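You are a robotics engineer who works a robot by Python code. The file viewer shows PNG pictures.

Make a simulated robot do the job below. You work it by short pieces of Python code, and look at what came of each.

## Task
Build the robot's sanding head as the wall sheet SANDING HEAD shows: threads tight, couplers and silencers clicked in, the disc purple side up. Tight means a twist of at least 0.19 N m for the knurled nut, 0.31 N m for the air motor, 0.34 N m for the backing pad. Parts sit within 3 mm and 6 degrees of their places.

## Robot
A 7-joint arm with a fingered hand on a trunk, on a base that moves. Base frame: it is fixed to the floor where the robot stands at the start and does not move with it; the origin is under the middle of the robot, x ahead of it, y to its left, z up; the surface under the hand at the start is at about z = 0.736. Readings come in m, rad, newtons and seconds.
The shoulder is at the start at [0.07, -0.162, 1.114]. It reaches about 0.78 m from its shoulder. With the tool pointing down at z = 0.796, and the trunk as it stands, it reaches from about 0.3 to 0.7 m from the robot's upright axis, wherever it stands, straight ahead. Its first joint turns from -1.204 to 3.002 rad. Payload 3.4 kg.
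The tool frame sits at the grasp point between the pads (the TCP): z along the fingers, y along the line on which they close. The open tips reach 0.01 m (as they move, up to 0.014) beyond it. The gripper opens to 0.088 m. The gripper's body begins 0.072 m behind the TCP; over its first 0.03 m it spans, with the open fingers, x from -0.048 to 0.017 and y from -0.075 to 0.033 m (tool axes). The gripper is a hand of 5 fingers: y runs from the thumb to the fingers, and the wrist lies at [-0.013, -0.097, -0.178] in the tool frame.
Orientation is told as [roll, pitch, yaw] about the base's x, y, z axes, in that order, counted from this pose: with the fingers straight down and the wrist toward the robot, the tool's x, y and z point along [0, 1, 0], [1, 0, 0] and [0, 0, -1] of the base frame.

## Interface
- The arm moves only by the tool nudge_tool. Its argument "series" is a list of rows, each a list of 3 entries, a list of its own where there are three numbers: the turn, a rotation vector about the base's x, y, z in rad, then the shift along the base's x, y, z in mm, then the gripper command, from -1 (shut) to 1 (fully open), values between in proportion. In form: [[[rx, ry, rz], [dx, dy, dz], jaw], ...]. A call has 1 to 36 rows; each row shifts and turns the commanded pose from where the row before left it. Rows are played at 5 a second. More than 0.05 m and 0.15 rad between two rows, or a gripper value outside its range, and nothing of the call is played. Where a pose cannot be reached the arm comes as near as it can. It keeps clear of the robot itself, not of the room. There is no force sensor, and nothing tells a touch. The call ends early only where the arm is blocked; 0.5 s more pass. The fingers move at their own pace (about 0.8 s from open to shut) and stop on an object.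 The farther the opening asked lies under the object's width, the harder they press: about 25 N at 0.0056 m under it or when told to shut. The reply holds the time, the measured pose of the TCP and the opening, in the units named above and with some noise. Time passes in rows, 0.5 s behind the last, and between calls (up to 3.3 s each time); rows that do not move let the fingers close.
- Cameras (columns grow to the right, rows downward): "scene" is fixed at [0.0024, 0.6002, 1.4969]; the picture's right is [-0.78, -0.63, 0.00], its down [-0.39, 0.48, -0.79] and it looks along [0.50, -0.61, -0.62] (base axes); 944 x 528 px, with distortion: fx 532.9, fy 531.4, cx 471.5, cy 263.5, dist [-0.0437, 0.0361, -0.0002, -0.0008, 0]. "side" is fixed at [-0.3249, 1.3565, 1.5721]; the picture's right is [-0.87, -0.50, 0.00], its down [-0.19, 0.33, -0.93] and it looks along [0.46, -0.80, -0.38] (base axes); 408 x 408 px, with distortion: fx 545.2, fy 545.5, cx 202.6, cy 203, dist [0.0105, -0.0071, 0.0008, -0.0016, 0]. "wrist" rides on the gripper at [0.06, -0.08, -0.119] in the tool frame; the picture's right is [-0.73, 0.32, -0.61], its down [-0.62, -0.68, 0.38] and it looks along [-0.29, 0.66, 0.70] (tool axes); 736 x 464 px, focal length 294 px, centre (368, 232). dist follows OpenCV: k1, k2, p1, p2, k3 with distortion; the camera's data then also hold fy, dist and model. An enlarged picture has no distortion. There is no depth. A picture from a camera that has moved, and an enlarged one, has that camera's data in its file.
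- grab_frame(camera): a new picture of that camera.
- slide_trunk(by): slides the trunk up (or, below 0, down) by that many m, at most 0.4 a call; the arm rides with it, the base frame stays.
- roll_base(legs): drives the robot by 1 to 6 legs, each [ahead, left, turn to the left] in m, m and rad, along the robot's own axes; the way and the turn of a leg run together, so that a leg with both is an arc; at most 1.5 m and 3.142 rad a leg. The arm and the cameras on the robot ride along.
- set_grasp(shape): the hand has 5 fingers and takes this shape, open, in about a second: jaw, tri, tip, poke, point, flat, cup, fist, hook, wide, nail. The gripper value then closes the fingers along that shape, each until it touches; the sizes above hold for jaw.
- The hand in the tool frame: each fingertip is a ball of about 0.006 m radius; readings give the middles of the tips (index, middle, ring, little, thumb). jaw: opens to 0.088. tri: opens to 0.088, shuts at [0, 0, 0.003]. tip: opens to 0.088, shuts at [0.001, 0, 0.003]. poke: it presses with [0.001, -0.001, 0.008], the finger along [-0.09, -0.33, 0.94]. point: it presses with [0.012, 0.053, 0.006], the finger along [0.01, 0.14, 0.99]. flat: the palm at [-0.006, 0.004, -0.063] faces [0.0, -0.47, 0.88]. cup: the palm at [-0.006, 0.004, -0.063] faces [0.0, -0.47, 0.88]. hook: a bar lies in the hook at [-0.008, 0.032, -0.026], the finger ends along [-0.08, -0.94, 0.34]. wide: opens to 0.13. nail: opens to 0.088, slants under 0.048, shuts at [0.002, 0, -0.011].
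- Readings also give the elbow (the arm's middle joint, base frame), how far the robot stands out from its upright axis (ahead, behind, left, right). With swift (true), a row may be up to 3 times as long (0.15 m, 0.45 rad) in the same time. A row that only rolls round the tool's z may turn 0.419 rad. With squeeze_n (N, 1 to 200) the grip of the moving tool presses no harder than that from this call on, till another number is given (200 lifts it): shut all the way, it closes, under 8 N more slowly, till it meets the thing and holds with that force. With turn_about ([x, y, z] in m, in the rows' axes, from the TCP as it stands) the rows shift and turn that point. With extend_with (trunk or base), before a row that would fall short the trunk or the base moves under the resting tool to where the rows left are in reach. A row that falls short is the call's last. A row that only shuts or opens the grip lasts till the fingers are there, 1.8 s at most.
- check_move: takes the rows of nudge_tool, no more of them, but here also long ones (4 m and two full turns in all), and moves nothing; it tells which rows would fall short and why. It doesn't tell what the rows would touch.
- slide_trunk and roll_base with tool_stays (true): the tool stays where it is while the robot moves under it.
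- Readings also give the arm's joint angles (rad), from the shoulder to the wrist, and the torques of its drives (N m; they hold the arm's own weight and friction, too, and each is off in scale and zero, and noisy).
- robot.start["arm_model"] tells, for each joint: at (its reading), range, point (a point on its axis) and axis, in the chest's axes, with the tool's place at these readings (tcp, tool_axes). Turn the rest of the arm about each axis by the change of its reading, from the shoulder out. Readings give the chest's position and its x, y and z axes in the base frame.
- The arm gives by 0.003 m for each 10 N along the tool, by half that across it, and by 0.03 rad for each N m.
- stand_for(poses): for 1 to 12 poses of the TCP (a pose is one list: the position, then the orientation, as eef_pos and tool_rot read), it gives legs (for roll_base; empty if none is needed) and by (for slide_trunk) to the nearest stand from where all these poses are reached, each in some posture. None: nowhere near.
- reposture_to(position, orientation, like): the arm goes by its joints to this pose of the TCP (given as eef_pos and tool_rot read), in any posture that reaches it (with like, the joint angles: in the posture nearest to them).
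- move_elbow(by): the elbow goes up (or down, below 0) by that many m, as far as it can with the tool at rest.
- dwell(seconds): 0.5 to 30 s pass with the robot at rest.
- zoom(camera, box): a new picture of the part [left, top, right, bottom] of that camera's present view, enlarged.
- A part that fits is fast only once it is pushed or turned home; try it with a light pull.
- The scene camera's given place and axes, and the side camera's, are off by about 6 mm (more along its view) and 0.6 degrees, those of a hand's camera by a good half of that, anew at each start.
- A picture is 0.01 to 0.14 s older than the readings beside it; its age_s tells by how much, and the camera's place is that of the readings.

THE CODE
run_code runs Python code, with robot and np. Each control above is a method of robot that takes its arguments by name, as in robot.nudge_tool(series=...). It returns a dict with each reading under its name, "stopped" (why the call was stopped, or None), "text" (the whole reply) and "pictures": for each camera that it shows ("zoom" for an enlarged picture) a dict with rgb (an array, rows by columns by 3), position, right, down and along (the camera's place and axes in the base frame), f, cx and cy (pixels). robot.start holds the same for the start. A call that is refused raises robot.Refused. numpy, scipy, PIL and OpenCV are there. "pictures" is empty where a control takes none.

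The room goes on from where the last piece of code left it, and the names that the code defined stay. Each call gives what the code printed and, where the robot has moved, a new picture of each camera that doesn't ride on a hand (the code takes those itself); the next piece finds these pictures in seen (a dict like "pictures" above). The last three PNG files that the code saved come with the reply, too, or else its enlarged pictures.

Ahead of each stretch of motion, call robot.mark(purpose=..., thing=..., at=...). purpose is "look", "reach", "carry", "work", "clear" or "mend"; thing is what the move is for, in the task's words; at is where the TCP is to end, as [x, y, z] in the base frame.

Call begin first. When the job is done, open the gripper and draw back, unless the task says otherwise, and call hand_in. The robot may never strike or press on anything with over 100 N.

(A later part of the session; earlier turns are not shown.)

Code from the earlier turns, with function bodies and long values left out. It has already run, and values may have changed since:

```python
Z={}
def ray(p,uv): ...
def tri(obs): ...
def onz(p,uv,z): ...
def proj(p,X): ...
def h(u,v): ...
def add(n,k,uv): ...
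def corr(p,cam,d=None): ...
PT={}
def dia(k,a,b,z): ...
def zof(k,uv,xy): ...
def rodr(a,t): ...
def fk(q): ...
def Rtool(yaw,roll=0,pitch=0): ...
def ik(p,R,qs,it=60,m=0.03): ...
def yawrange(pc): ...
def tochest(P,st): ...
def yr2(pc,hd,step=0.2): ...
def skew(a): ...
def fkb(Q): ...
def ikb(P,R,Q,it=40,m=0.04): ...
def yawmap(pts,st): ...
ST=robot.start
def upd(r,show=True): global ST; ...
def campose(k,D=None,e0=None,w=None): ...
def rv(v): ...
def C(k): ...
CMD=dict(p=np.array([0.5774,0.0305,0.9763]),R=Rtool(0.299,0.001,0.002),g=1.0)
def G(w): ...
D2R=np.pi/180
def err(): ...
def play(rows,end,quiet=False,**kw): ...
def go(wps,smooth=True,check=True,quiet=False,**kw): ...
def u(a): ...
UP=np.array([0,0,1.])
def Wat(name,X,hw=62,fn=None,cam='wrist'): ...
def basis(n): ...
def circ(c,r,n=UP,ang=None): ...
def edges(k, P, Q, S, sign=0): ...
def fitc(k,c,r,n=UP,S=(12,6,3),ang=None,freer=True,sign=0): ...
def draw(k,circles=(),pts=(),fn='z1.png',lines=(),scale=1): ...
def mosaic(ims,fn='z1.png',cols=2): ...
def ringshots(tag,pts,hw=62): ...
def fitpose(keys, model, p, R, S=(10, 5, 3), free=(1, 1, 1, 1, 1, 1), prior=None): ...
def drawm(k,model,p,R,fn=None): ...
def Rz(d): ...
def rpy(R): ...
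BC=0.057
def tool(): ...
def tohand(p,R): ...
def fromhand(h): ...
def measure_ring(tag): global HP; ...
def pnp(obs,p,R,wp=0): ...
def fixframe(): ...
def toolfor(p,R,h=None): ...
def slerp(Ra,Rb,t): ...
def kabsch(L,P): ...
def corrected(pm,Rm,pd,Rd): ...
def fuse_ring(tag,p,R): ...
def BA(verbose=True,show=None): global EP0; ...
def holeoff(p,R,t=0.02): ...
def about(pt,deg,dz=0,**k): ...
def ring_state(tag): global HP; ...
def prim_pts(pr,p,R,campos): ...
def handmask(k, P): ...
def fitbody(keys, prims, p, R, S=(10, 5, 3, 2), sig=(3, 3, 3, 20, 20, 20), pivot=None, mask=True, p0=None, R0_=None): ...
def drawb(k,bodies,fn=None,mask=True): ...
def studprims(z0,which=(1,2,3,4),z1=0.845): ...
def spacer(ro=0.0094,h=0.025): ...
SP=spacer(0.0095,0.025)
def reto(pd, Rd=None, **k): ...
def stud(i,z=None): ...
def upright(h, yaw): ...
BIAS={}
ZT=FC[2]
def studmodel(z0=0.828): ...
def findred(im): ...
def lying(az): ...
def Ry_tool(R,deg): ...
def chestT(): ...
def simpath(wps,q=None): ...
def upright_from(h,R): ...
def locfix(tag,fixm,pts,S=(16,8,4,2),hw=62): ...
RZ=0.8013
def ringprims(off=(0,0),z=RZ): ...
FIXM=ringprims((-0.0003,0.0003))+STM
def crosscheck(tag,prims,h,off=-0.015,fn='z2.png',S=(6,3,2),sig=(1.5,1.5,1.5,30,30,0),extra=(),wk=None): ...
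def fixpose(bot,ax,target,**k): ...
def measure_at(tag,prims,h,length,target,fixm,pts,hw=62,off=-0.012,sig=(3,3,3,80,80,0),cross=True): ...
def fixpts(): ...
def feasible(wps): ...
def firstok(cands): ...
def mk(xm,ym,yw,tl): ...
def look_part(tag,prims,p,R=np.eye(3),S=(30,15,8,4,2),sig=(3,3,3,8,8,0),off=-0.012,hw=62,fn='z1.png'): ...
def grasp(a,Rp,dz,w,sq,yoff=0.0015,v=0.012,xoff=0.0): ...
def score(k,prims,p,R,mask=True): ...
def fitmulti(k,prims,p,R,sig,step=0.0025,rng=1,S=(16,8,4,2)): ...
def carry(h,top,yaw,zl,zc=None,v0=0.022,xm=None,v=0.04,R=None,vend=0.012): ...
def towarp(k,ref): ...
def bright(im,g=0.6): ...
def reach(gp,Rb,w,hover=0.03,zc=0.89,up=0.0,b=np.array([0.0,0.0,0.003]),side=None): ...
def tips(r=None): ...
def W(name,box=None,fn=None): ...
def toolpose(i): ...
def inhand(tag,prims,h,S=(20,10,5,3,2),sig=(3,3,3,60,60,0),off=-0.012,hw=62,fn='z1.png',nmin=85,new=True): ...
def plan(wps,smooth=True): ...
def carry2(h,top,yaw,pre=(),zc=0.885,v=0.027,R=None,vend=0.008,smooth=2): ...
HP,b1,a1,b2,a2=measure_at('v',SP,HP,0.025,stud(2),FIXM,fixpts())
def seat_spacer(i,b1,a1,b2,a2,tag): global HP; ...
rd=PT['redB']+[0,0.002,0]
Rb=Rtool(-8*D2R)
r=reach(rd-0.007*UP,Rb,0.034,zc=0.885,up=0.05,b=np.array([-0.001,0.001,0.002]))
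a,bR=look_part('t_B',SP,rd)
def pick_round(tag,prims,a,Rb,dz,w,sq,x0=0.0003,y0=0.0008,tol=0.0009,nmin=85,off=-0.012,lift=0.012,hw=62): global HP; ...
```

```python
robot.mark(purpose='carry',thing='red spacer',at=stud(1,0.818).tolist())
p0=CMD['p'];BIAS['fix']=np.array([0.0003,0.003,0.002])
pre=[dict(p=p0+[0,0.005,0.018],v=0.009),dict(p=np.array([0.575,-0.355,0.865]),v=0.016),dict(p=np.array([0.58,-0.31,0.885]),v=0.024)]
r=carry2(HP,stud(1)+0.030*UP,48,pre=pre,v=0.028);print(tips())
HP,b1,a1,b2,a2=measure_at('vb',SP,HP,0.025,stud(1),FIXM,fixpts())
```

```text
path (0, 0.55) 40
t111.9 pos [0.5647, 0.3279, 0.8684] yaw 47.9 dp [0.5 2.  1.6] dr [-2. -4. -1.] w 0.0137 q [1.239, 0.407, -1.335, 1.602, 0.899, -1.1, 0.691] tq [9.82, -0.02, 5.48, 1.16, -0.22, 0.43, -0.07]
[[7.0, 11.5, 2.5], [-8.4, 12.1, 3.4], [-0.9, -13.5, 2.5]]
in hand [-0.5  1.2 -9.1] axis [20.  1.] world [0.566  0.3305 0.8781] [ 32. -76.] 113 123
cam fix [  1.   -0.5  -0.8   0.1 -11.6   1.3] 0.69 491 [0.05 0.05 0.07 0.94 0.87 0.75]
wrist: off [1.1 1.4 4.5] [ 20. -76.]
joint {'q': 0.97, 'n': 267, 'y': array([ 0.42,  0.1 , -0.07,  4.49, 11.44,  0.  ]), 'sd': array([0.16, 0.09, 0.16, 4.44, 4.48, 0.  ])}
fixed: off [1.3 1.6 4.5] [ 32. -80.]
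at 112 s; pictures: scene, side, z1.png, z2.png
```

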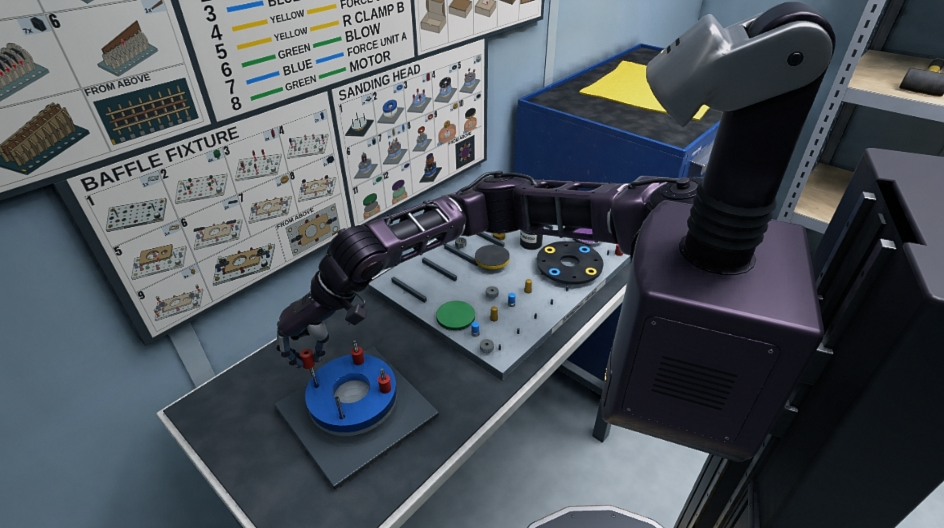

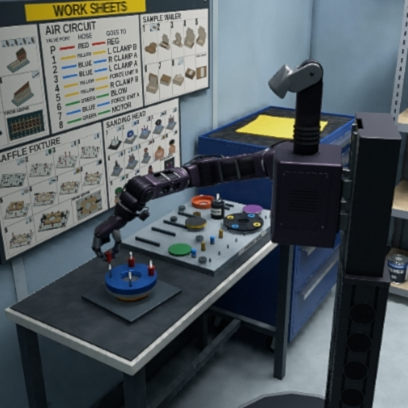

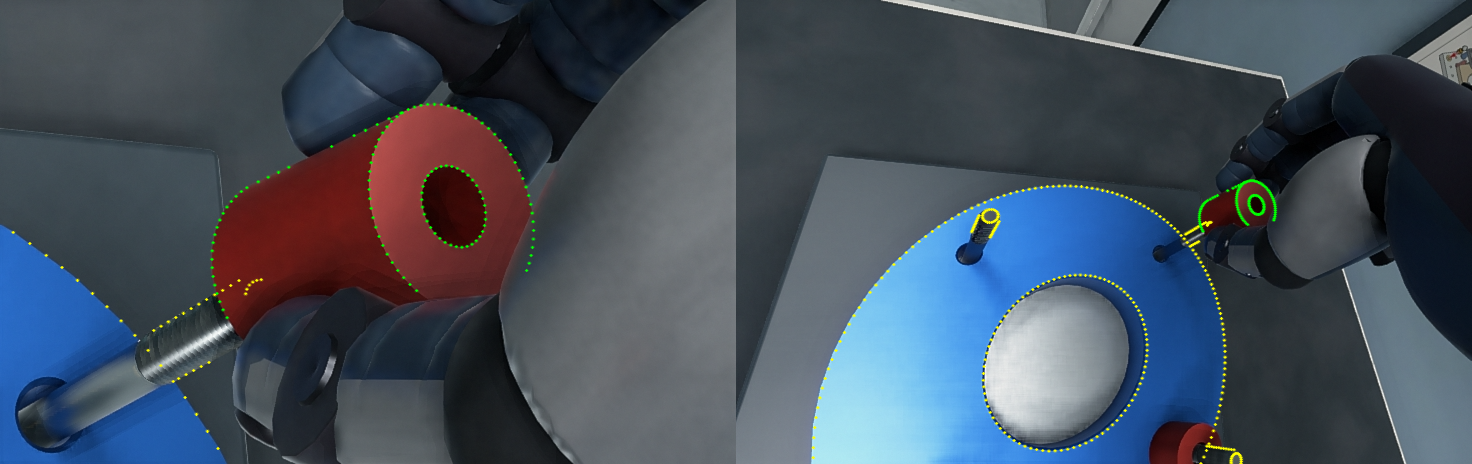

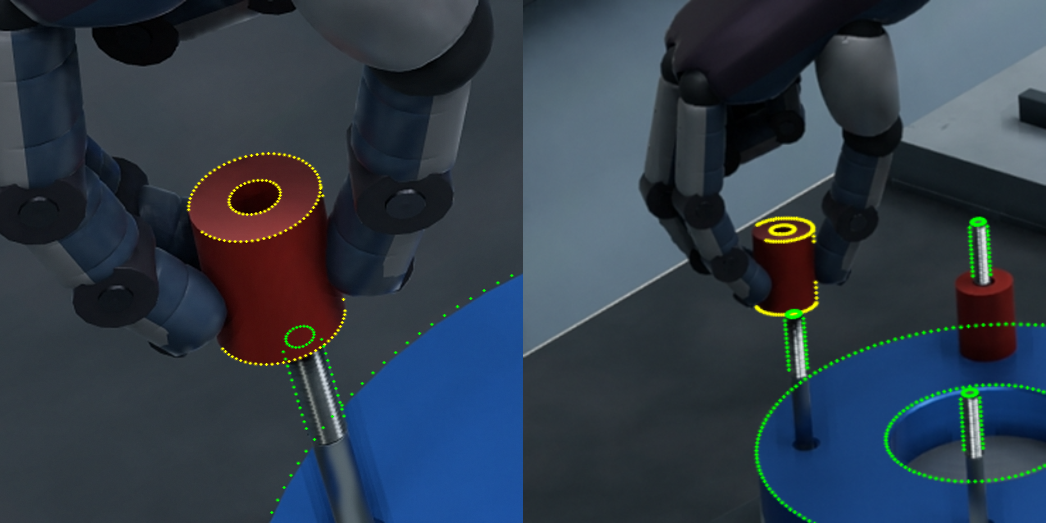

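```python
ok=seat_spacer(1,b1,a1,b2,a2,'vc')
if ok:
    robot.mark(purpose='clear',thing='red spacer',at=(CMD['p']+0.045*UP).tolist())
    go([dict(g=G(0.034),n=1)],smooth=False,check=False)
    rd=PT['redC']+[0.001,0.002,0];Rb=Rtool(-20*D2R)
    robot.mark(purpose='reach',thing='red spacer',at=(rd-0.007*UP).tolist())
    p0=CMD['p'];Ra=CMD['R'];tp=rd-0.007*UP-np.array([-0.001,0.002,0.002])
    def mk(xm,ym,yw): return [dict(p=p0+0.05*UP,v=0.03),dict(p=[xm,ym,0.885],yaw=yw),dict(p=tp+[0.015,0.015,0.075],R=Rb),dict(p=tp+0.03*UP,v=0.025)]
    r=go(firstok([(c,mk(*c)) for c in [(0.5,-0.1,15),(0.52,-0.15,15),(0.52,-0.2,0),(0.55,-0.2,10),(0.5,-0.25,10)]]),check=False);print(r['elbow'])
    W('_f',fn='z3.png');a,bR=look_part('t_C',SP,rd)
```

```text
t113.0 pos [0.5628, 0.3286, 0.8661] yaw 48.0 dp [0.2 3.1 1.4] dr [-2.  0.  0.] w 0.0149 q [1.265, 0.372, -1.363, 1.587, 0.885, -1.169, 0.691] tq [10.44, 0.35, 5.3, 1.15, -0.26, 0.31, -0.05]
in hand [ 0.1  1.6 -9.3] axis [  7. -25.] world [0.5642 0.3299 0.8751] [20. 34.] 113 122
cam fix [  0.7   1.7  -0.2   1.2 -11.7  -2.4] 0.64 519 [0.05 0.05 0.08 0.94 0.92 0.64]
wrist: off [-0.6  0.3  2. ] [ 8. 33.]
joint {'q': 0.96, 'n': 267, 'y': array([ 0.4 ,  0.07, -0.03,  5.62, 12.56,  0.  ]), 'sd': array([0.16, 0.09, 0.17, 4.03, 4.25, 0.  ])}
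fixed: off [-0.5  0.5  2. ] [20. 27.]
t114.2 pos [0.5615, 0.3277, 0.8591] yaw 48.0 dp [-1.5  2.4  0.9] dr [-2.  0.  0.] w 0.0148 q [1.255, 0.372, -1.367, 1.585, 0.874, -1.161, 0.693] tq [9.76, -0.35, 5.34, 1.08, -0.24, 0.38, -0.04]
in hand [ 0.1  1.6 -9.3] axis [  6. -26.] world [0.5635 0.3305 0.8693] [20. 33.] 115 122
shift 0.012825981469735766
t116.0 pos [0.563, 0.3271, 0.8174] yaw 48.0 dp [0.  1.8 1. ] dr [-2.  0.  0.] w 0.0141 q [1.178, 0.36, -1.391, 1.527, 0.806, -1.084, 0.684] tq [9.88, -0.76, 5.2, 1.09, -0.19, 0.39, -0.08]
in hand [-0.2  1.1 -9.1] axis [ 8. -5.] world [0.5637 0.3292 0.827 ] [ 8. 17.] 99 128
joint {'q': 0.88, 'n': 265, 'y': array([ 1.62,  1.23, -0.57,  2.24, -0.93,  0.  ]), 'sd': array([0.17, 0.1 , 0.19, 4.39, 4.35, 0.  ])}
seat [-0.1 -0.4  0.2]
t117.5 pos [0.5627, 0.3268, 0.8171] yaw 48.0 dp [-0.3  1.5  0.7] dr [-2.  0.  0.] w 0.0342 q [1.176, 0.36, -1.391, 1.531, 0.805, -1.084, 0.686] tq [9.87, -0.35, 5.19, 1.26, -0.21, 0.39, -0.07]
path (0.5, -0.1, 15) 23 rows
t123.4 pos [0.3627, -0.3562, 0.8027] yaw -20.2 dp [-1.4  2.6  1.7] dr [-1.  3. -4.] w 0.0343 q [1.246, 2.224, -2.021, 1.944, 0.737, -0.309, 1.021] tq [-1.46, 5.34, 4.41, -0.41, -0.12, 0.2, -0.05]
[0.0752, -0.3019, 1.1595]
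part [ 0.3632 -0.3586  0.7815] [ 0.12 -1.82  1.53  0.46  1.62  0.  ] 0.99 140 [0.12 0.17 0.28 2.64 2.68 0.  ]
at 123 s; pictures: scene, side, z2.png, z3.png, z1.png
```

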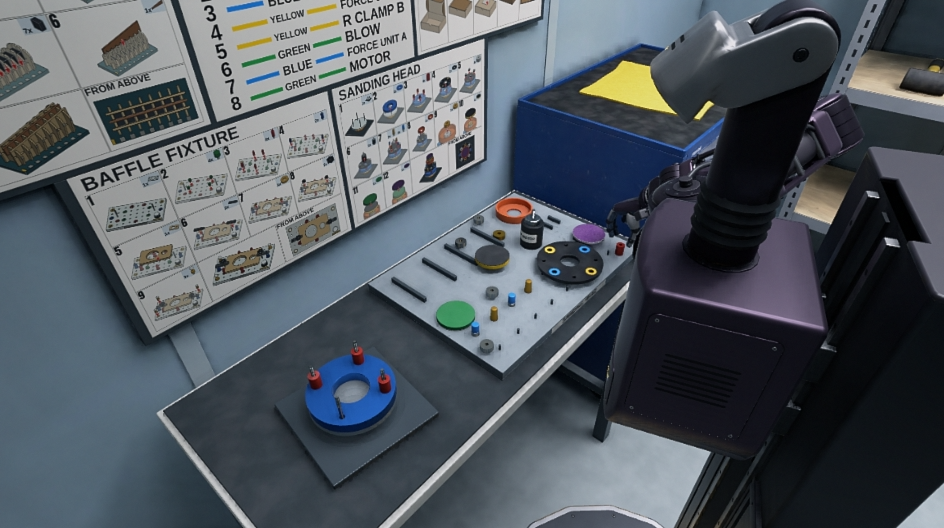

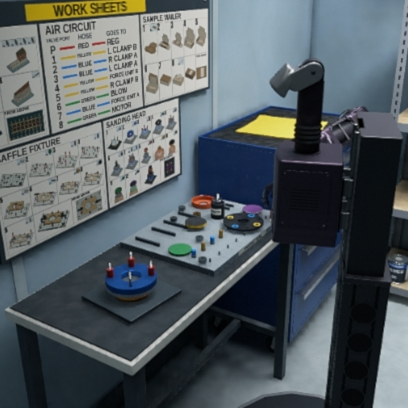

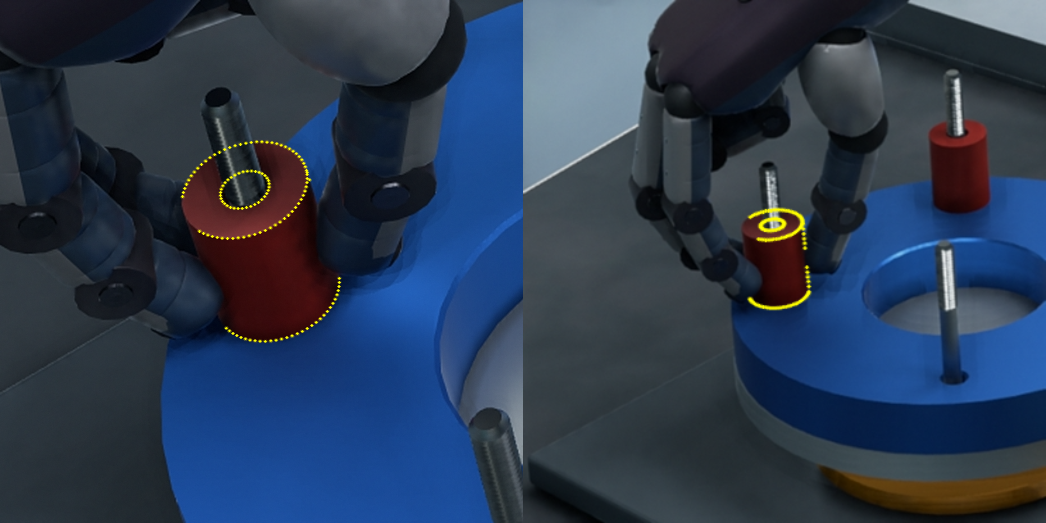

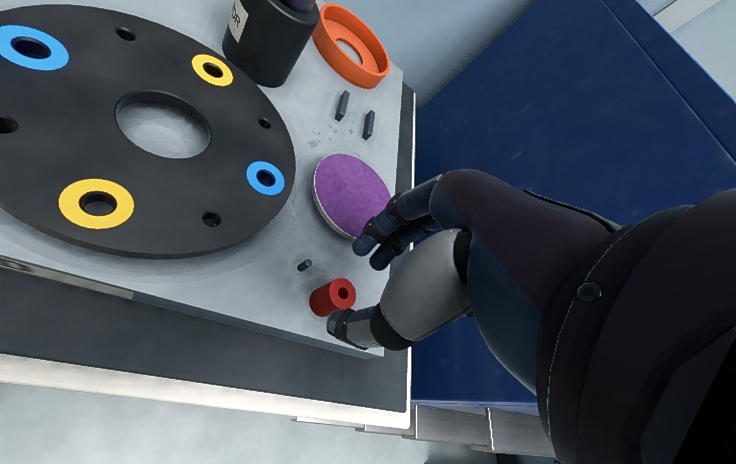

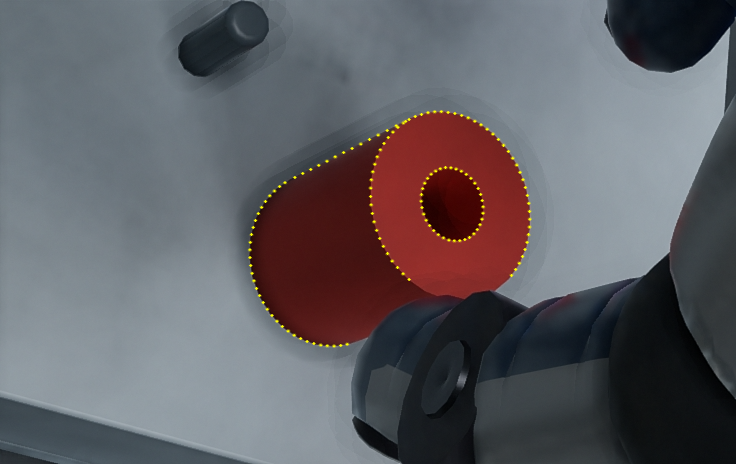

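```python
W('pl_a',[0,0,310,265]);W('pl_b',[130,60,320,260]);W('disc_a',[290,140,420,250]);W('guard_a',[290,0,420,100])
pick_round('Cc',SP,a,Rb,0.0072,0.004,7)
mosaic([Z[k]['rgb'] for k in ['pl_a','pl_b','disc_a','guard_a']],'z2.png')
```

```text
in hand [ 0.4 -0.2 -6.7] axis [-1. -3.] world [ 0.3638 -0.3579  0.7798] [ 2. -1.] 152 160
0.0129 [[6.9, 12.9, 3.0], [-7.4, 12.3, 3.0], [0.1, -11.9, 2.7]]
in hand [ 1.   2.1 -7.9] axis [-39. -30.] world [ 0.3659 -0.3579  0.7813] [40. 25.] 120 126
t126.6 pos [0.3631, -0.3576, 0.7851] yaw -20.2 dp [0.1 2.7 0.9] dr [-1.  1. -7.] w 0.0128 q [1.319, 2.208, -2.094, 1.911, 0.688, -0.307, 1.035] tq [-1.91, 5.08, 4.3, -0.42, -0.06, 0.28, -0.08]
[[6.9, 12.9, 3.0], [-7.9, 10.9, 2.7], [0.1, -11.9, 2.7]]
in hand [ 0.7  1.8 -7.8] axis [-10. -30.] world [ 0.365  -0.3575  0.7937] [30. -3.] 117 124
at 127 s; pictures: scene, side, z1.png, z2.png
```

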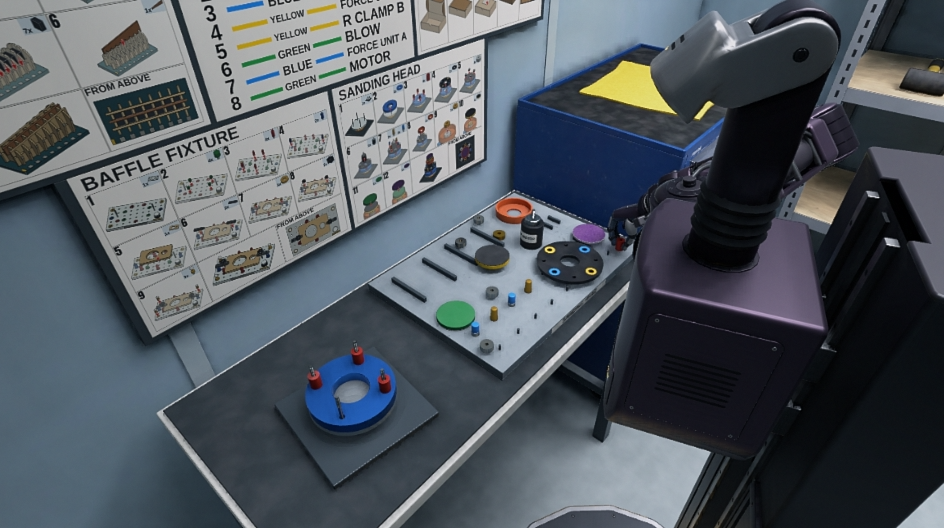

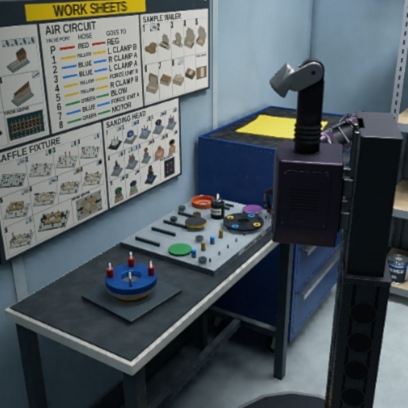

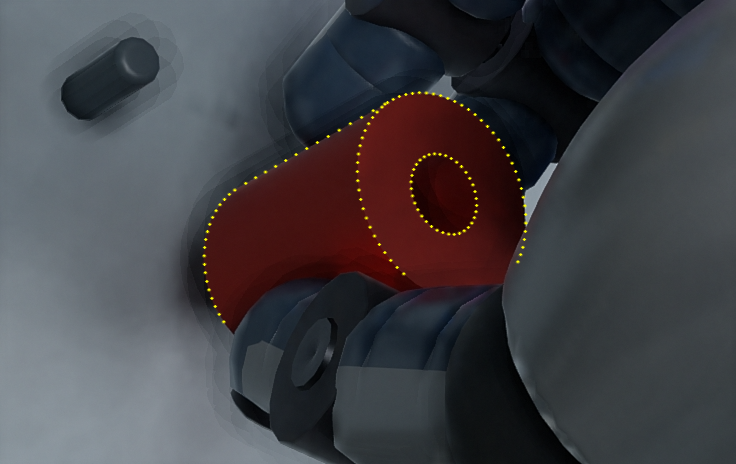

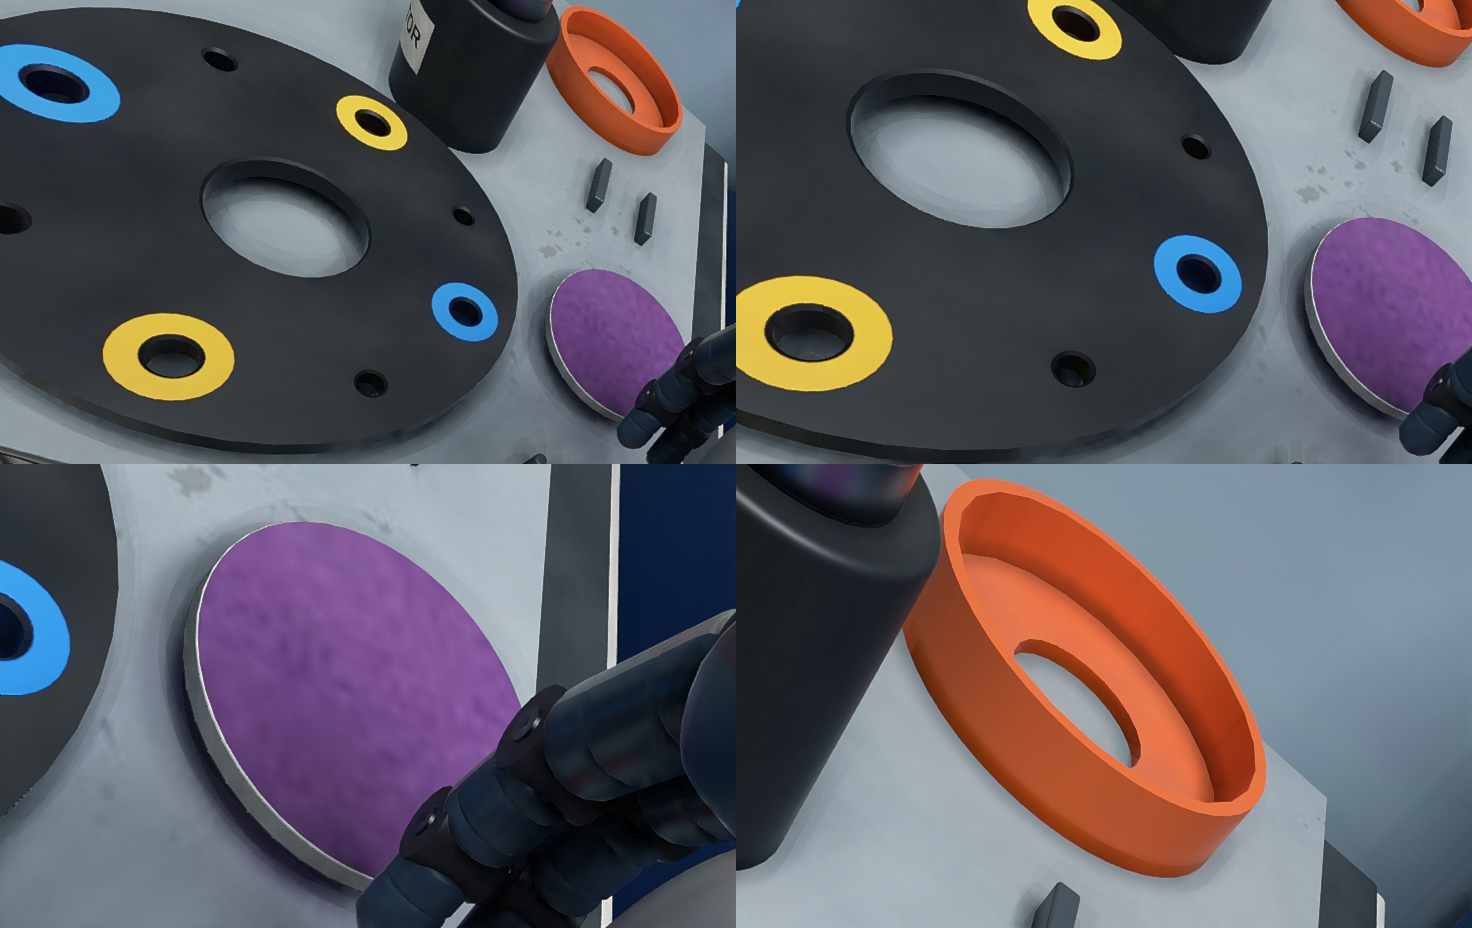

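```python
robot.mark(purpose='carry',thing='red spacer',at=stud(4,0.818).tolist())
p0=CMD['p'];BIAS['fix']=np.array([0.0007,0.003,0.0015])
pre=[dict(p=p0+[0.004,0.004,0.018],v=0.009),dict(p=np.array([0.40,-0.315,0.84]),v=0.018),dict(p=np.array([0.455,-0.20,0.865]),yaw=5,v=0.027)]
def carry2(h,top,yaw,pre=(),zc=0.885,v=0.027,R=None,vend=0.008,smooth=2,dxs=(0,0.03,0.06,0.1)):
    tR=upright(h,yaw) if R is None else R;tp=np.array(top)-tR@h[0]-BIAS['fix'];zc=max(zc,tp[2]+0.01)
    p0=np.array(pre[-1]['p']) if pre else CMD['p'];Ra=plan(list(pre))[1]['R'] if pre else CMD['R'];d=tp-p0;d[2]=0;dh=d/np.linalg.norm(d)
    def mk(dx,f):
        m=(p0+tp)/2+[dx,0,0];m[2]=zc
        return list(pre)+[dict(p=m,R=slerp(Ra,tR,f),v=v,w=0.11),dict(p=np.r_[(tp-dh*0.008)[:2],zc],R=tR,v=v,w=0.11),dict(p=tp,v=vend)]
    for c in [(dx,f) for dx in dxs for f in (0.55,0.8,1.0,0.3)]:
        wps=mk(*c);rows,end=plan(wps,smooth)
        m=[[list(np.sum([x[0] for x in rows[i:i+2]],0)),list(np.sum([x[1] for x in rows[i:i+2]],0)),rows[i][2]] for i in range(0,len(rows),2)] if len(rows)>36 else rows
        t=robot.check_move(series=[[[float(a) for a in x[0]],[float(a) for a in x[1]],x[2]] for x in m])['text']
        if t.startswith('every row'):
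            print('path',c,len(rows))
            return play(rows,end)
        print(' no',c,t[:120])
    raise RuntimeError('no path')
r=carry2(HP,stud(4)+0.030*UP,55,pre=pre,v=0.031,R=Rtool(55*D2R),dxs=(0.02,0.05,0.08));print(tips())
HP,b1,a1,b2,a2=measure_at('vd',SP,HP,0.025,stud(4),FIXM,fixpts())
```

```text
path (0.02, 0.55) 35
t134.4 pos [0.4827, 0.343, 0.8702] yaw 54.9 dp [-2.   3.5  1.7] dr [ 3. -7. -1.] w 0.0115 q [1.325, 0.38, -1.508, 1.841, 0.852, -1.162, 0.881] tq [9.05, 0.31, 5.5, 0.8, -0.3, 0.28, -0.04]
[[7.6, 12.2, 3.0], [-7.9, 10.9, 2.7], [0.6, -12.4, 2.9]]
in hand [ 0.6  1.9 -7.3] axis [  9. -20.] world [0.4856 0.345  0.8769] [11.  7.] 115 120
cam fix [ 0.6  0.4 -0.2  3.9 -6.1 -0.4] 0.58 328 [0.11 0.08 0.17 1.53 1.42 1.14]
wrist: off [0.2 0.9 3.9] [5. 3.]
joint {'q': 0.96, 'n': 254, 'y': array([-0.2 ,  0.63,  0.36, -0.49,  8.06,  0.  ]), 'sd': array([0.14, 0.09, 0.17, 4.14, 3.81, 0.  ])}
fixed: off [-0.2  1.5  4.2] [13.  3.]
at 134 s; pictures: scene, side, z1.png, z2.png
```

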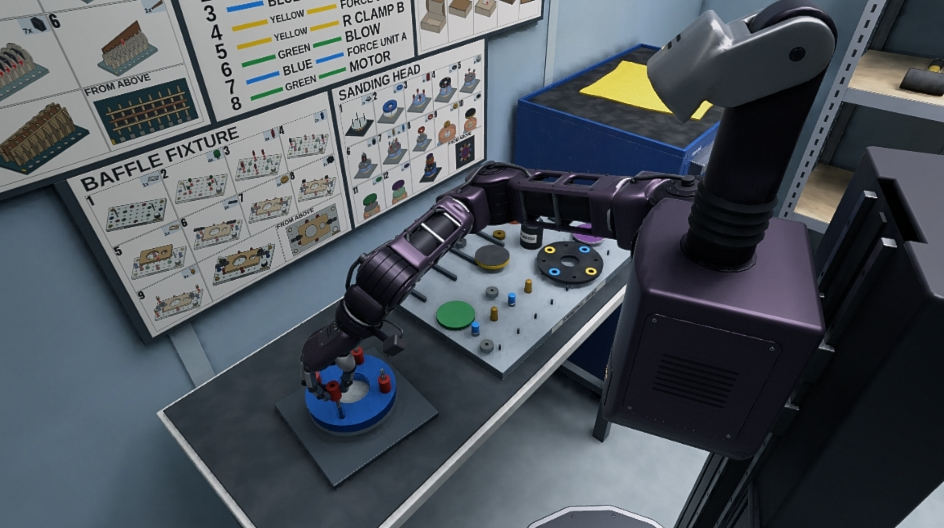

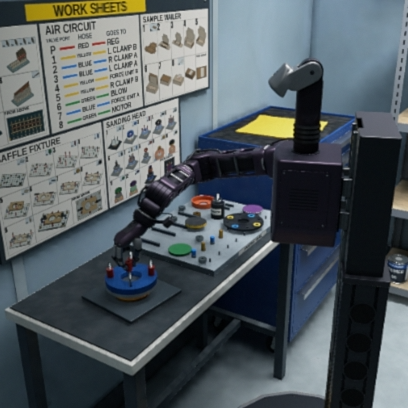

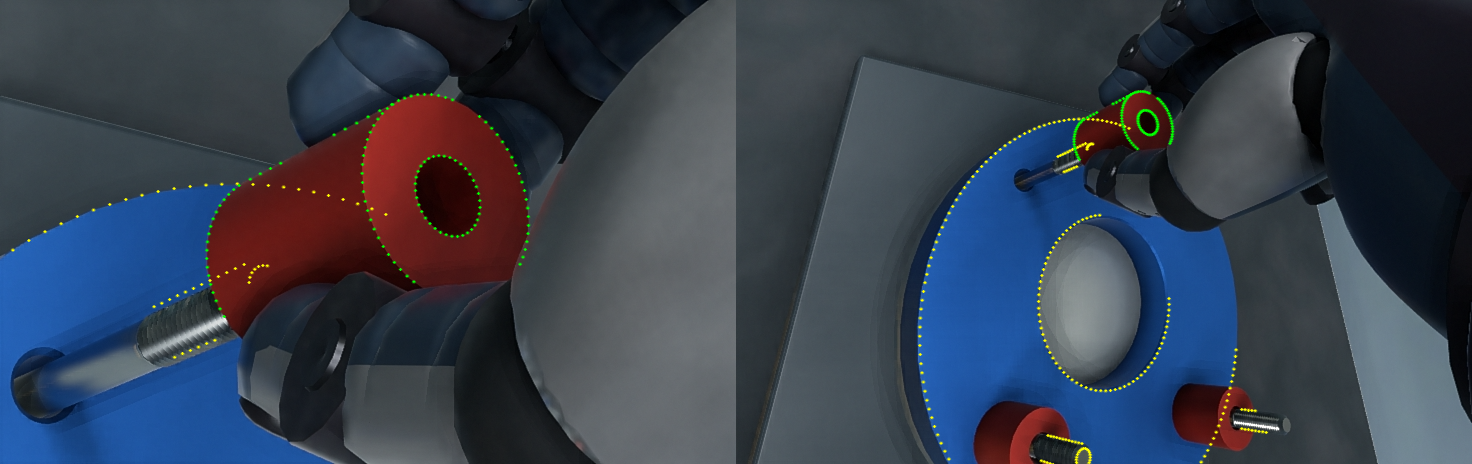

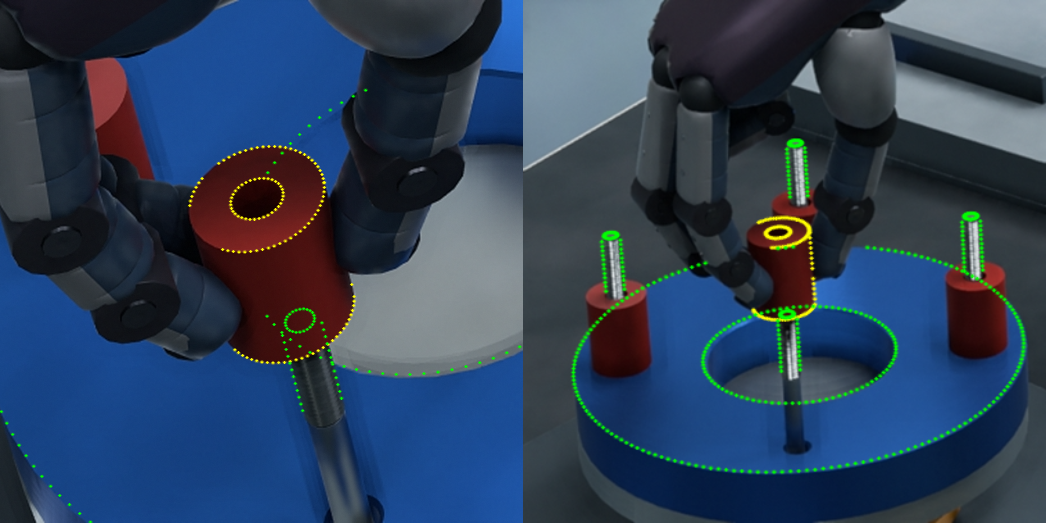

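```python
ok=seat_spacer(4,b1,a1,b2,a2,'ve')
pc=np.mean([PT['pl_'+n] for n in ['y1','y2','b1','b2']],0);pa=np.arctan2(*(PT['pl_y1']-PT['pl_y2'])[1::-1])/D2R;print(pc,pa,np.linalg.norm(PT['pl_y1']-PT['pl_y2']))
def plate(rp=0.055,ro=0.011,ri=0.0056,rb=0.0207,rh=0.0042):
    return [('c',rp*u(a),ro,np.arange(0,360,6)) for a in (0,90,180,270)]+[('c',rp*u(a),ri,np.arange(0,360,12)) for a in (0,90,180,270)]+[('c',(0,0,0),0.072,np.arange(0,360,2))]
PL=plate()
a_,b_,inf=fitbody(['pl_a'],PL,pc,Rz(pa),S=(16,8,4,2),sig=(3,3,3,5,5,20));print(a_,rpy(b_),inf)
for nm,L,r_ in [('y2o',.055*u(180),.011),('y2i',.055*u(180),.0056),('b1o',.055*u(270),.011),('b1i',.055*u(270),.0056),('y1o',.055*u(0),.011),('bore',0*UP,.0207),('hole',BC*u(225),.0042),('out',0*UP,.072)]:
    c,rr,q=fitc('pl_a',a_+b_@L,r_,S=(4,2));print(nm,np.round(b_.T@(c-a_)*1000,2),round(rr*1000,2),q)
for t_ in (.006,.007,.008,.009,.010): print(t_,score('pl_a',[('n',(0,0,-t_),.072,np.arange(-50,51,2))],a_,b_),score('t4',[('n',(0,0,-t_),.072,np.arange(-70,71,2))],pc,b_,False))
drawb('pl_a',[(PL+[('n',(0,0,-.008),.072,np.arange(-50,51,2))],a_,b_)],'z3.png');
```

```text
t135.1 pos [0.4849, 0.3411, 0.8683] yaw 55.1 dp [0.2 2.8 1.8] dr [ 1. -8.  2.] w 0.0129 q [1.321, 0.386, -1.51, 1.843, 0.848, -1.159, 0.881] tq [9.03, 0.37, 5.51, 0.64, -0.29, 0.41, -0.1]
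in hand [ 1.1  2.3 -7.5] axis [  7. -39.] world [0.4839 0.3439 0.8762] [23. 23.] 114 118
cam fix [ 2.   0.8 -0.9  5.  -8.6 -0.5] 0.62 336 [0.11 0.07 0.17 1.47 1.26 1.35]
wrist: off [-0.3 -0.2  2.5] [14. 18.]
joint {'q': 0.96, 'n': 240, 'y': array([-0.5 ,  0.75,  0.34,  1.31,  8.27,  0.  ]), 'sd': array([0.13, 0.09, 0.16, 4.13, 3.93, 0.  ])}
fixed: off [-1.1  0.6  2.9] [23. 17.]
t136.2 pos [0.4851, 0.341, 0.8601] yaw 55.1 dp [-0.   2.8  0.8] dr [ 0. -5.  1.] w 0.0112 q [1.306, 0.384, -1.515, 1.833, 0.834, -1.147, 0.878] tq [9.07, -0.78, 5.5, 0.64, -0.31, 0.39, -0.07]
in hand [ 0.6  1.6 -7.2] axis [  7. -10.] world [0.4864 0.3433 0.8674] [6. 0.] 116 121
shift 0.9082369169092972
t137.9 pos [0.4843, 0.3398, 0.8187] yaw 55.2 dp [-0.8  1.6  1.1] dr [ 2. -6.  3.] w 0.0125 q [1.222, 0.377, -1.548, 1.785, 0.742, -1.086, 0.878] tq [8.94, -0.73, 4.87, 1.13, -0.17, 0.2, -0.05]
in hand [ 0.7  1.8 -7.6] axis [ -1. -15.] world [0.4853 0.3426 0.8269] [2. 8.] 96 117
joint {'q': 0.86, 'n': 251, 'y': array([ 0.17,  1.66, -0.35,  6.38, -2.28,  0.  ]), 'sd': array([0.15, 0.1 , 0.19, 4.52, 3.95, 0.  ])}
seat [-0.4 -0.2  0.2]
[ 0.4263 -0.2444  0.7748] -5.909029543139458 0.11032323691251206
[ 0.427  -0.2437  0.7767] [ 0.03 -0.02 -5.71] {'q': 0.52, 'n': 477, 'y': array([ 0.77,  0.7 ,  1.93,  0.46, -0.39,  3.48]), 'sd': array([0.13, 0.07, 0.18, 1.84, 2.15, 1.69])}
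y2o [-54.93   0.28  -0.  ] 11.55 1.0
y2i [-54.97   0.27  -0.  ] 5.9 1.0
b1o [  0.2  -55.11  -0.  ] 11.59 1.0
b1i [  0.21 -55.09  -0.  ] 5.85 1.0
y1o [55.4  -0.01 -0.  ] 11.63 1.0
bore [-0.6  -0.16  0.  ] 20.39 0.9888888888888889
hole [-40.04 -39.96  -0.  ] 4.45 1.0
out [-0.01  0.04 -0.  ] 71.99 0.7555555555555555
0.006 (np.int64(3), np.int64(51)) (np.int64(5), np.int64(71))
0.007 (np.int64(14), np.int64(51)) (np.int64(0), np.int64(71))
0.008 (np.int64(39), np.int64(51)) (np.int64(37), np.int64(71))
0.009 (np.int64(16), np.int64(51)) (np.int64(23), np.int64(71))
0.01 (np.int64(6), np.int64(51)) (np.int64(16), np.int64(71))
at 138 s; pictures: scene, side, z1.png, z2.png, z3.png
```

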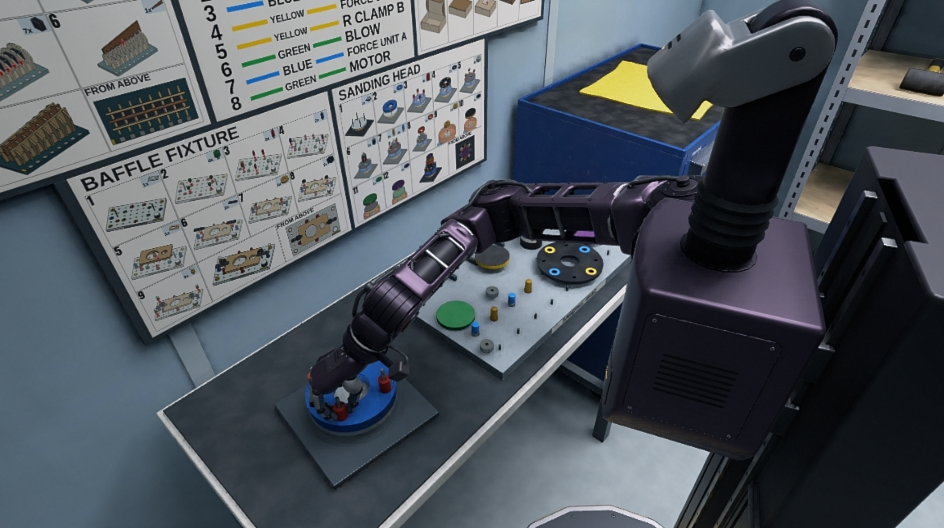

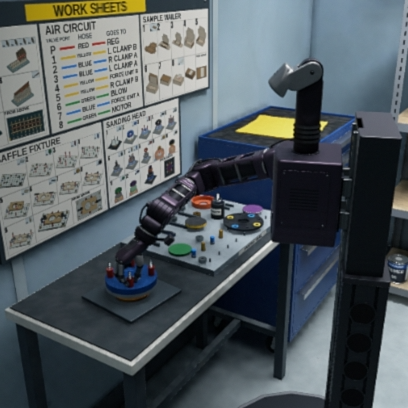

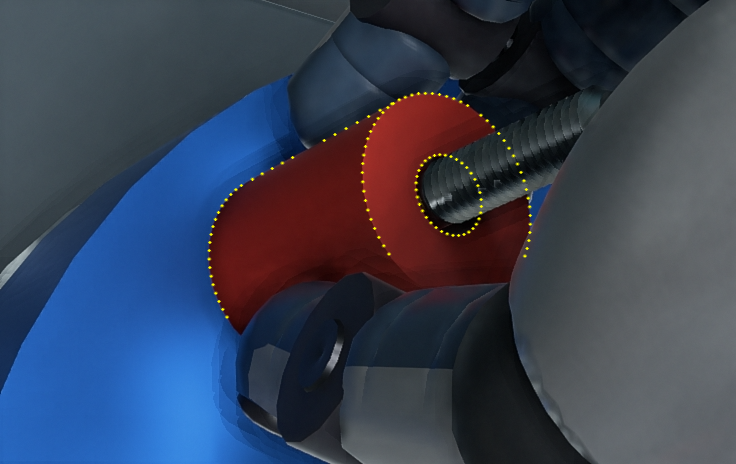

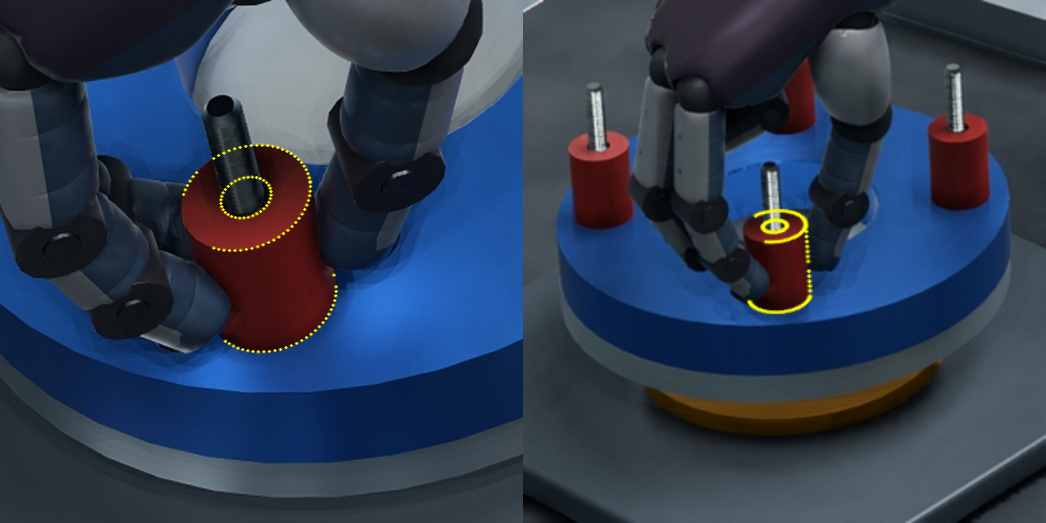

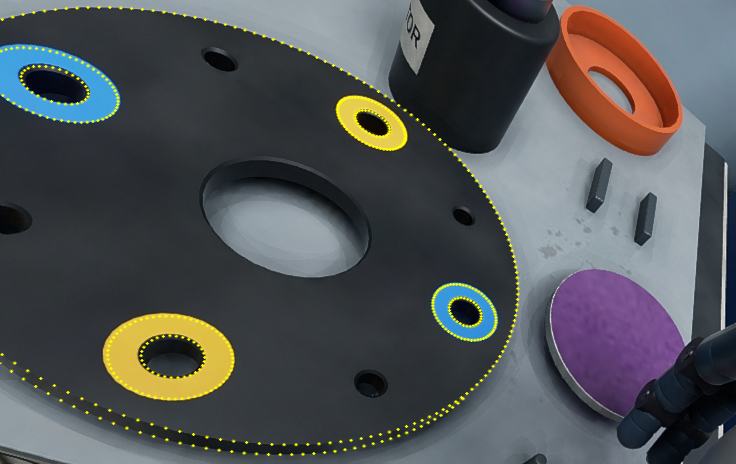

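```python
PL=plate(ro=0.0116,ri=0.0059)
robot.mark(purpose='clear',thing='red spacer',at=(CMD['p']+0.045*UP).tolist())
go([dict(g=G(0.034),n=1)],smooth=False,check=False)
pc=np.array([0.4267,-0.2440,0.7755]);YP=51;Rb=Rtool(YP*D2R);gp=pc-0.046*u(YP)-0.001*UP
robot.mark(purpose='reach',thing='black plate',at=gp.tolist())
p0=CMD['p'];tp=gp-np.array([0,0.002,0.002])
def mk(xm,ym): return [dict(p=p0+0.055*UP,v=0.03),dict(p=[xm,ym,0.875],R=Rb,g=G(0.062)),dict(p=tp+[0.008,0.02,0.06]),dict(p=tp+0.028*UP,v=0.022)]
r=go(firstok([(c,mk(*c)) for c in [(0.46,0.0),(0.49,0.0),(0.5,-0.1)]]),check=False);print(r['elbow'])
def plate_shots(tag,p,R):
    Wat(tag+'r',p+circ((0,0,0),0.072,UP,np.arange(20,250,10))@R.T);ks=[tag+'r']
    for a in (90,180): Wat(tag+str(a),p+R@(0.055*u(a)));ks.append(tag+str(a))
    return ks
ks=plate_shots('pa',pc,Rz(-5.8));a,bR,inf=fitbody(ks,PL,pc,Rz(-5.8),S=(24,12,6,3,2),sig=(3,3,3,5,5,20));print(a,rpy(bR),inf)
mosaic([drawb(k,[(PL,a,bR)]) for k in ks],'z1.png')
```

```text
t139.2 pos [0.4843, 0.3399, 0.8185] yaw 55.2 dp [-0.8  1.7  0.9] dr [-0. -6.  3.] w 0.0347 q [1.222, 0.377, -1.548, 1.785, 0.742, -1.086, 0.878] tq [9.23, -0.5, 5.41, 1.0, -0.24, 0.34, -0.07]
path (0.46, 0.0) 21 rows
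t144.4 pos [0.3977, -0.2793, 0.8017] yaw 51.3 dp [-0.1  2.4  1.2] dr [ 2. -2.  5.] w 0.0622 q [1.503, 2.049, -2.026, 1.676, 2.306, -0.806, -1.442] tq [-0.73, 0.83, 4.97, -0.11, 0.23, 0.1, -0.03]
[0.1249, -0.3158, 1.1107]
[ 0.4268 -0.2421  0.776 ] [-0.04 -0.17 -5.81] {'q': 0.85, 'n': 559, 'y': array([ 0.08,  1.87,  0.45, -1.02, -2.94, -0.18]), 'sd': array([0.11, 0.11, 0.2 , 1.96, 1.82, 0.72])}
at 144 s; pictures: scene, side, z1.png
```

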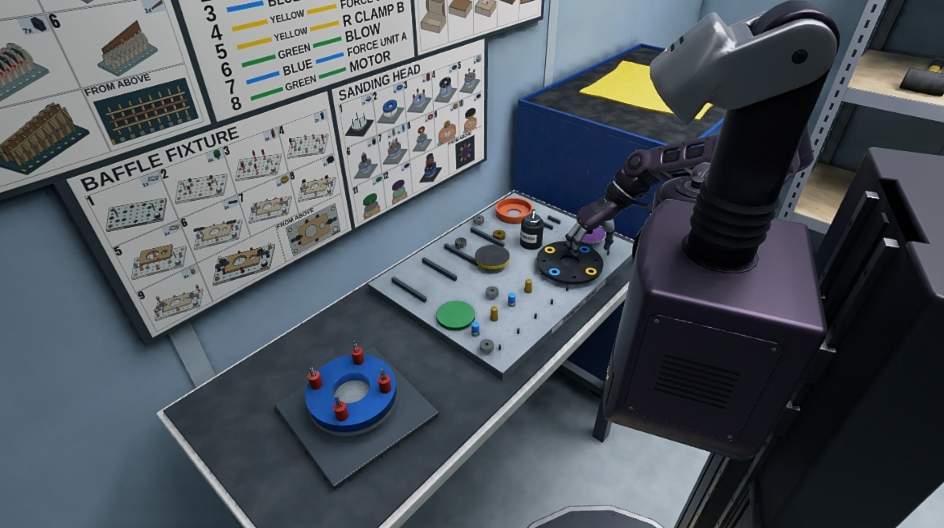

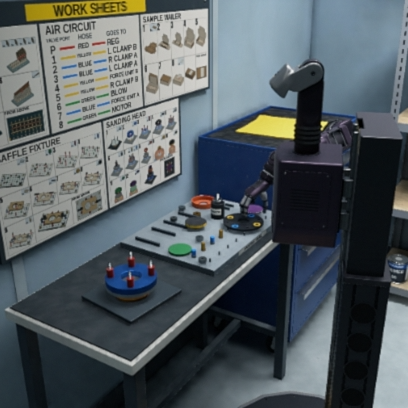

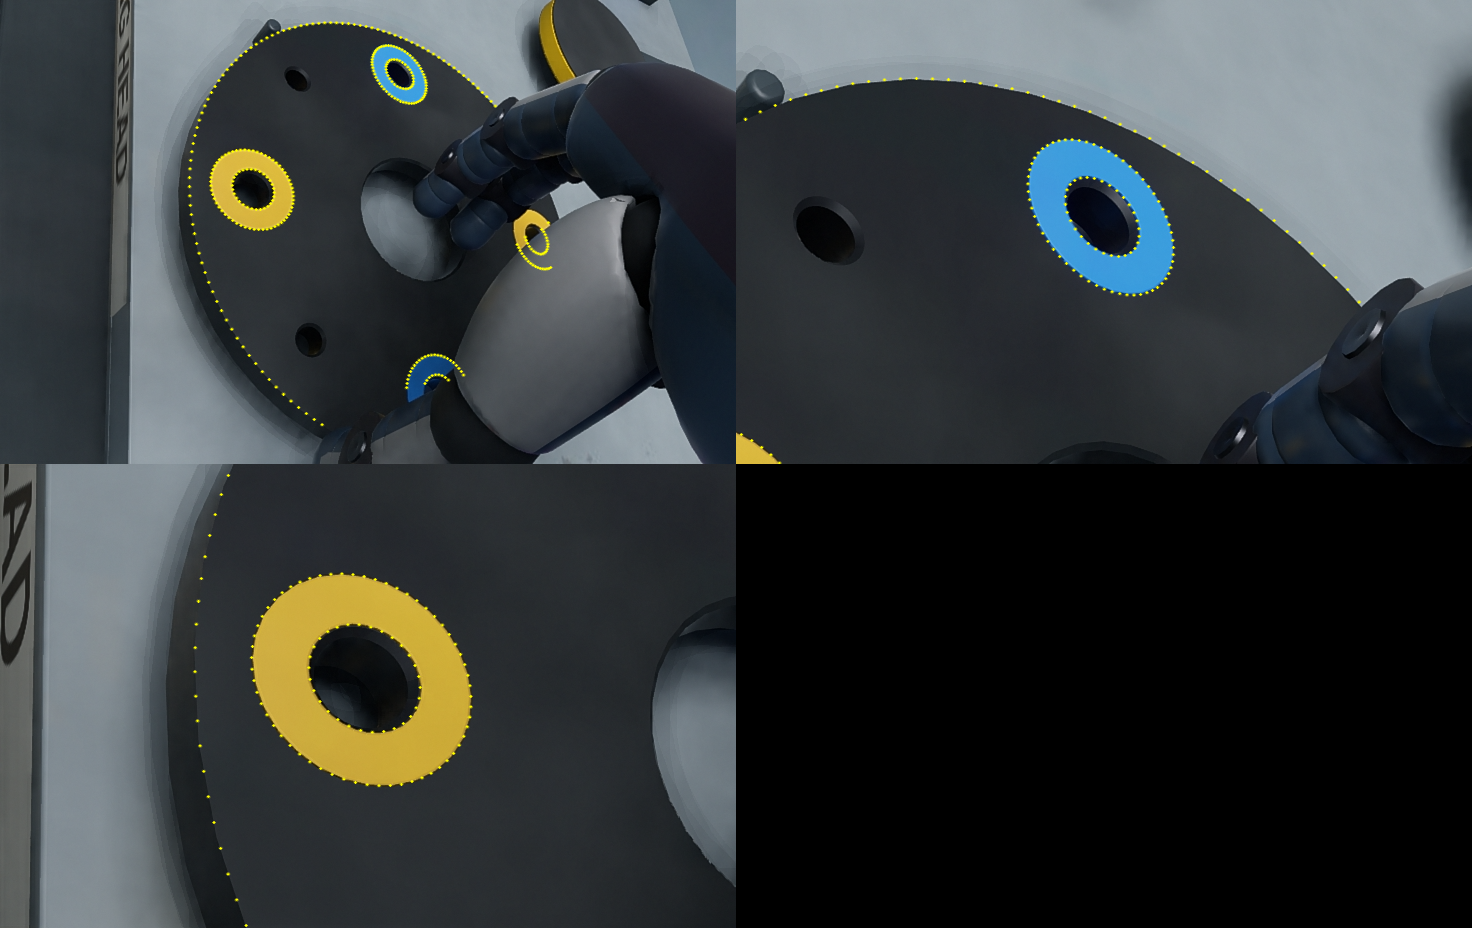

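```python
pk=a-0.0465*u(YP)-0.0013*UP
go([reto(pk,Rb,v=0.011)])
HP=(Rb.T@(a-pk),Rb.T@bR)
def plate_inhand(tag,S=(24,12,6,3,2),sig=(4,4,4,100,100,40),fn='z1.png'):
    global HP
    W('_f');p,R=fromhand(HP);Wat(tag+'r',p+circ((0,0,0),0.072,UP,np.arange(20,250,10))@R.T)
    best=None
    for tx in (0,-0.06,-0.12,0.06):
        tp,tR=tool();Q=rv(tx*-tR[:,0]);p1=tp+Q@(p-tp)
        a,b,inf=fitbody([tag+'r'],PL,p1,Q@R,S=S,sig=sig,pivot=tp);sc=score(tag+'r',PL,a,b)
        if best is None or sc[0]>best[0][0]: best=(sc,a,b)
        if sc[0]>0.7*sc[1]: break
    ks=plate_shots(tag,best[1],best[2]);a,b,inf=fitbody(ks,PL,best[1],best[2],S=(5,3,2),sig=(3,3,3,30,30,30))
    HP=tohand(a,b);print('plate',a,rpy(b),inf['q'],'hand',np.round(HP[0]*1000,1));mosaic([drawb(k,[(PL,a,b)]) for k in ks[:2]],fn);return a,b
plate_inhand('pb')
e=HP[0]-[0,0.0465,-0.0013];print(e)
if abs(e[2])>0.001 or abs(e[0])>0.002: go([dict(p=CMD['p']+Rb@e*0.9,n=1)]);plate_inhand('pb')
r=go([dict(g=G(0.038),n=1)],smooth=False,check=False,squeeze_n=20);print(tips())
plate_inhand('pc')
robot.mark(purpose='carry',thing='black plate',at=[0.484,0.267,0.833])
r=go([dict(p=CMD['p']+0.018*UP,v=0.006)]);print(tips())
plate_inhand('pd')
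Wat('pds',np.array(ST['eef_pos'])+0.02*u(YP),60,cam='scene',fn='z2.png');
```

```text
t145.5 pos [0.3966, -0.2804, 0.7756] yaw 50.8 dp [0.5 0.9 1.6] dr [ 5. -1.  2.] w 0.0622 q [1.55, 2.016, -2.14, 1.639, 2.332, -0.75, -1.492] tq [-0.28, 0.19, 4.6, -0.27, 0.25, 0.05, -0.07]
plate [ 0.4256 -0.2417  0.7748] [ 0.02 -0.05 -5.88] 0.83 hand [ 0.6 46.7  0.4]
[0.0006 0.0002 0.0017]
t146.1 pos [0.3962, -0.277, 0.774] yaw 50.8 dp [0.4 3.8 1.6] dr [ 5. -1.  2.] w 0.0622 q [1.552, 2.014, -2.149, 1.641, 2.334, -0.744, -1.494] tq [0.06, -0.12, 4.5, -0.5, 0.29, -0.1, -0.09]
plate [ 0.4263 -0.2422  0.7754] [ 0.1  -0.11 -5.88] 0.83 hand [-0.3 46.1 -1.5]
t147.2 pos [0.3965, -0.2765, 0.7741] yaw 50.8 dp [0.7 4.3 1.7] dr [ 5. -1.  2.] w 0.0441 q [1.553, 2.014, -2.149, 1.642, 2.334, -0.744, -1.492] tq [-0.37, 0.07, 4.52, -0.63, 0.24, -0.07, -0.1]
[[6.1, 30.1, 3.3], [-6.7, 28.5, 3.1], [-1.0, -29.5, 2.6]]
plate [ 0.4267 -0.2413  0.7755] [ 0.06 -0.15 -5.99] 0.82 hand [-0.1 46.4 -1.5]
t148.3 pos [0.3945, -0.2781, 0.79] yaw 50.8 dp [-1.3  2.7 -0.4] dr [-2.  4.  2.] w 0.0424 q [1.504, 2.04, -2.061, 1.679, 2.3, -0.773, -1.44] tq [-0.11, 1.38, 5.64, -0.25, 0.54, -0.04, -0.06]
[[6.5, 29.9, 3.7], [-6.2, 28.8, 3.9], [-1.3, -29.6, 3.1]]
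plate [ 0.4245 -0.2406  0.7915] [-0.95  1.23 -4.47] 0.84 hand [ 0.7 46.6 -0.2]
at 148 s; pictures: scene, side, z1.png, z2.png
```

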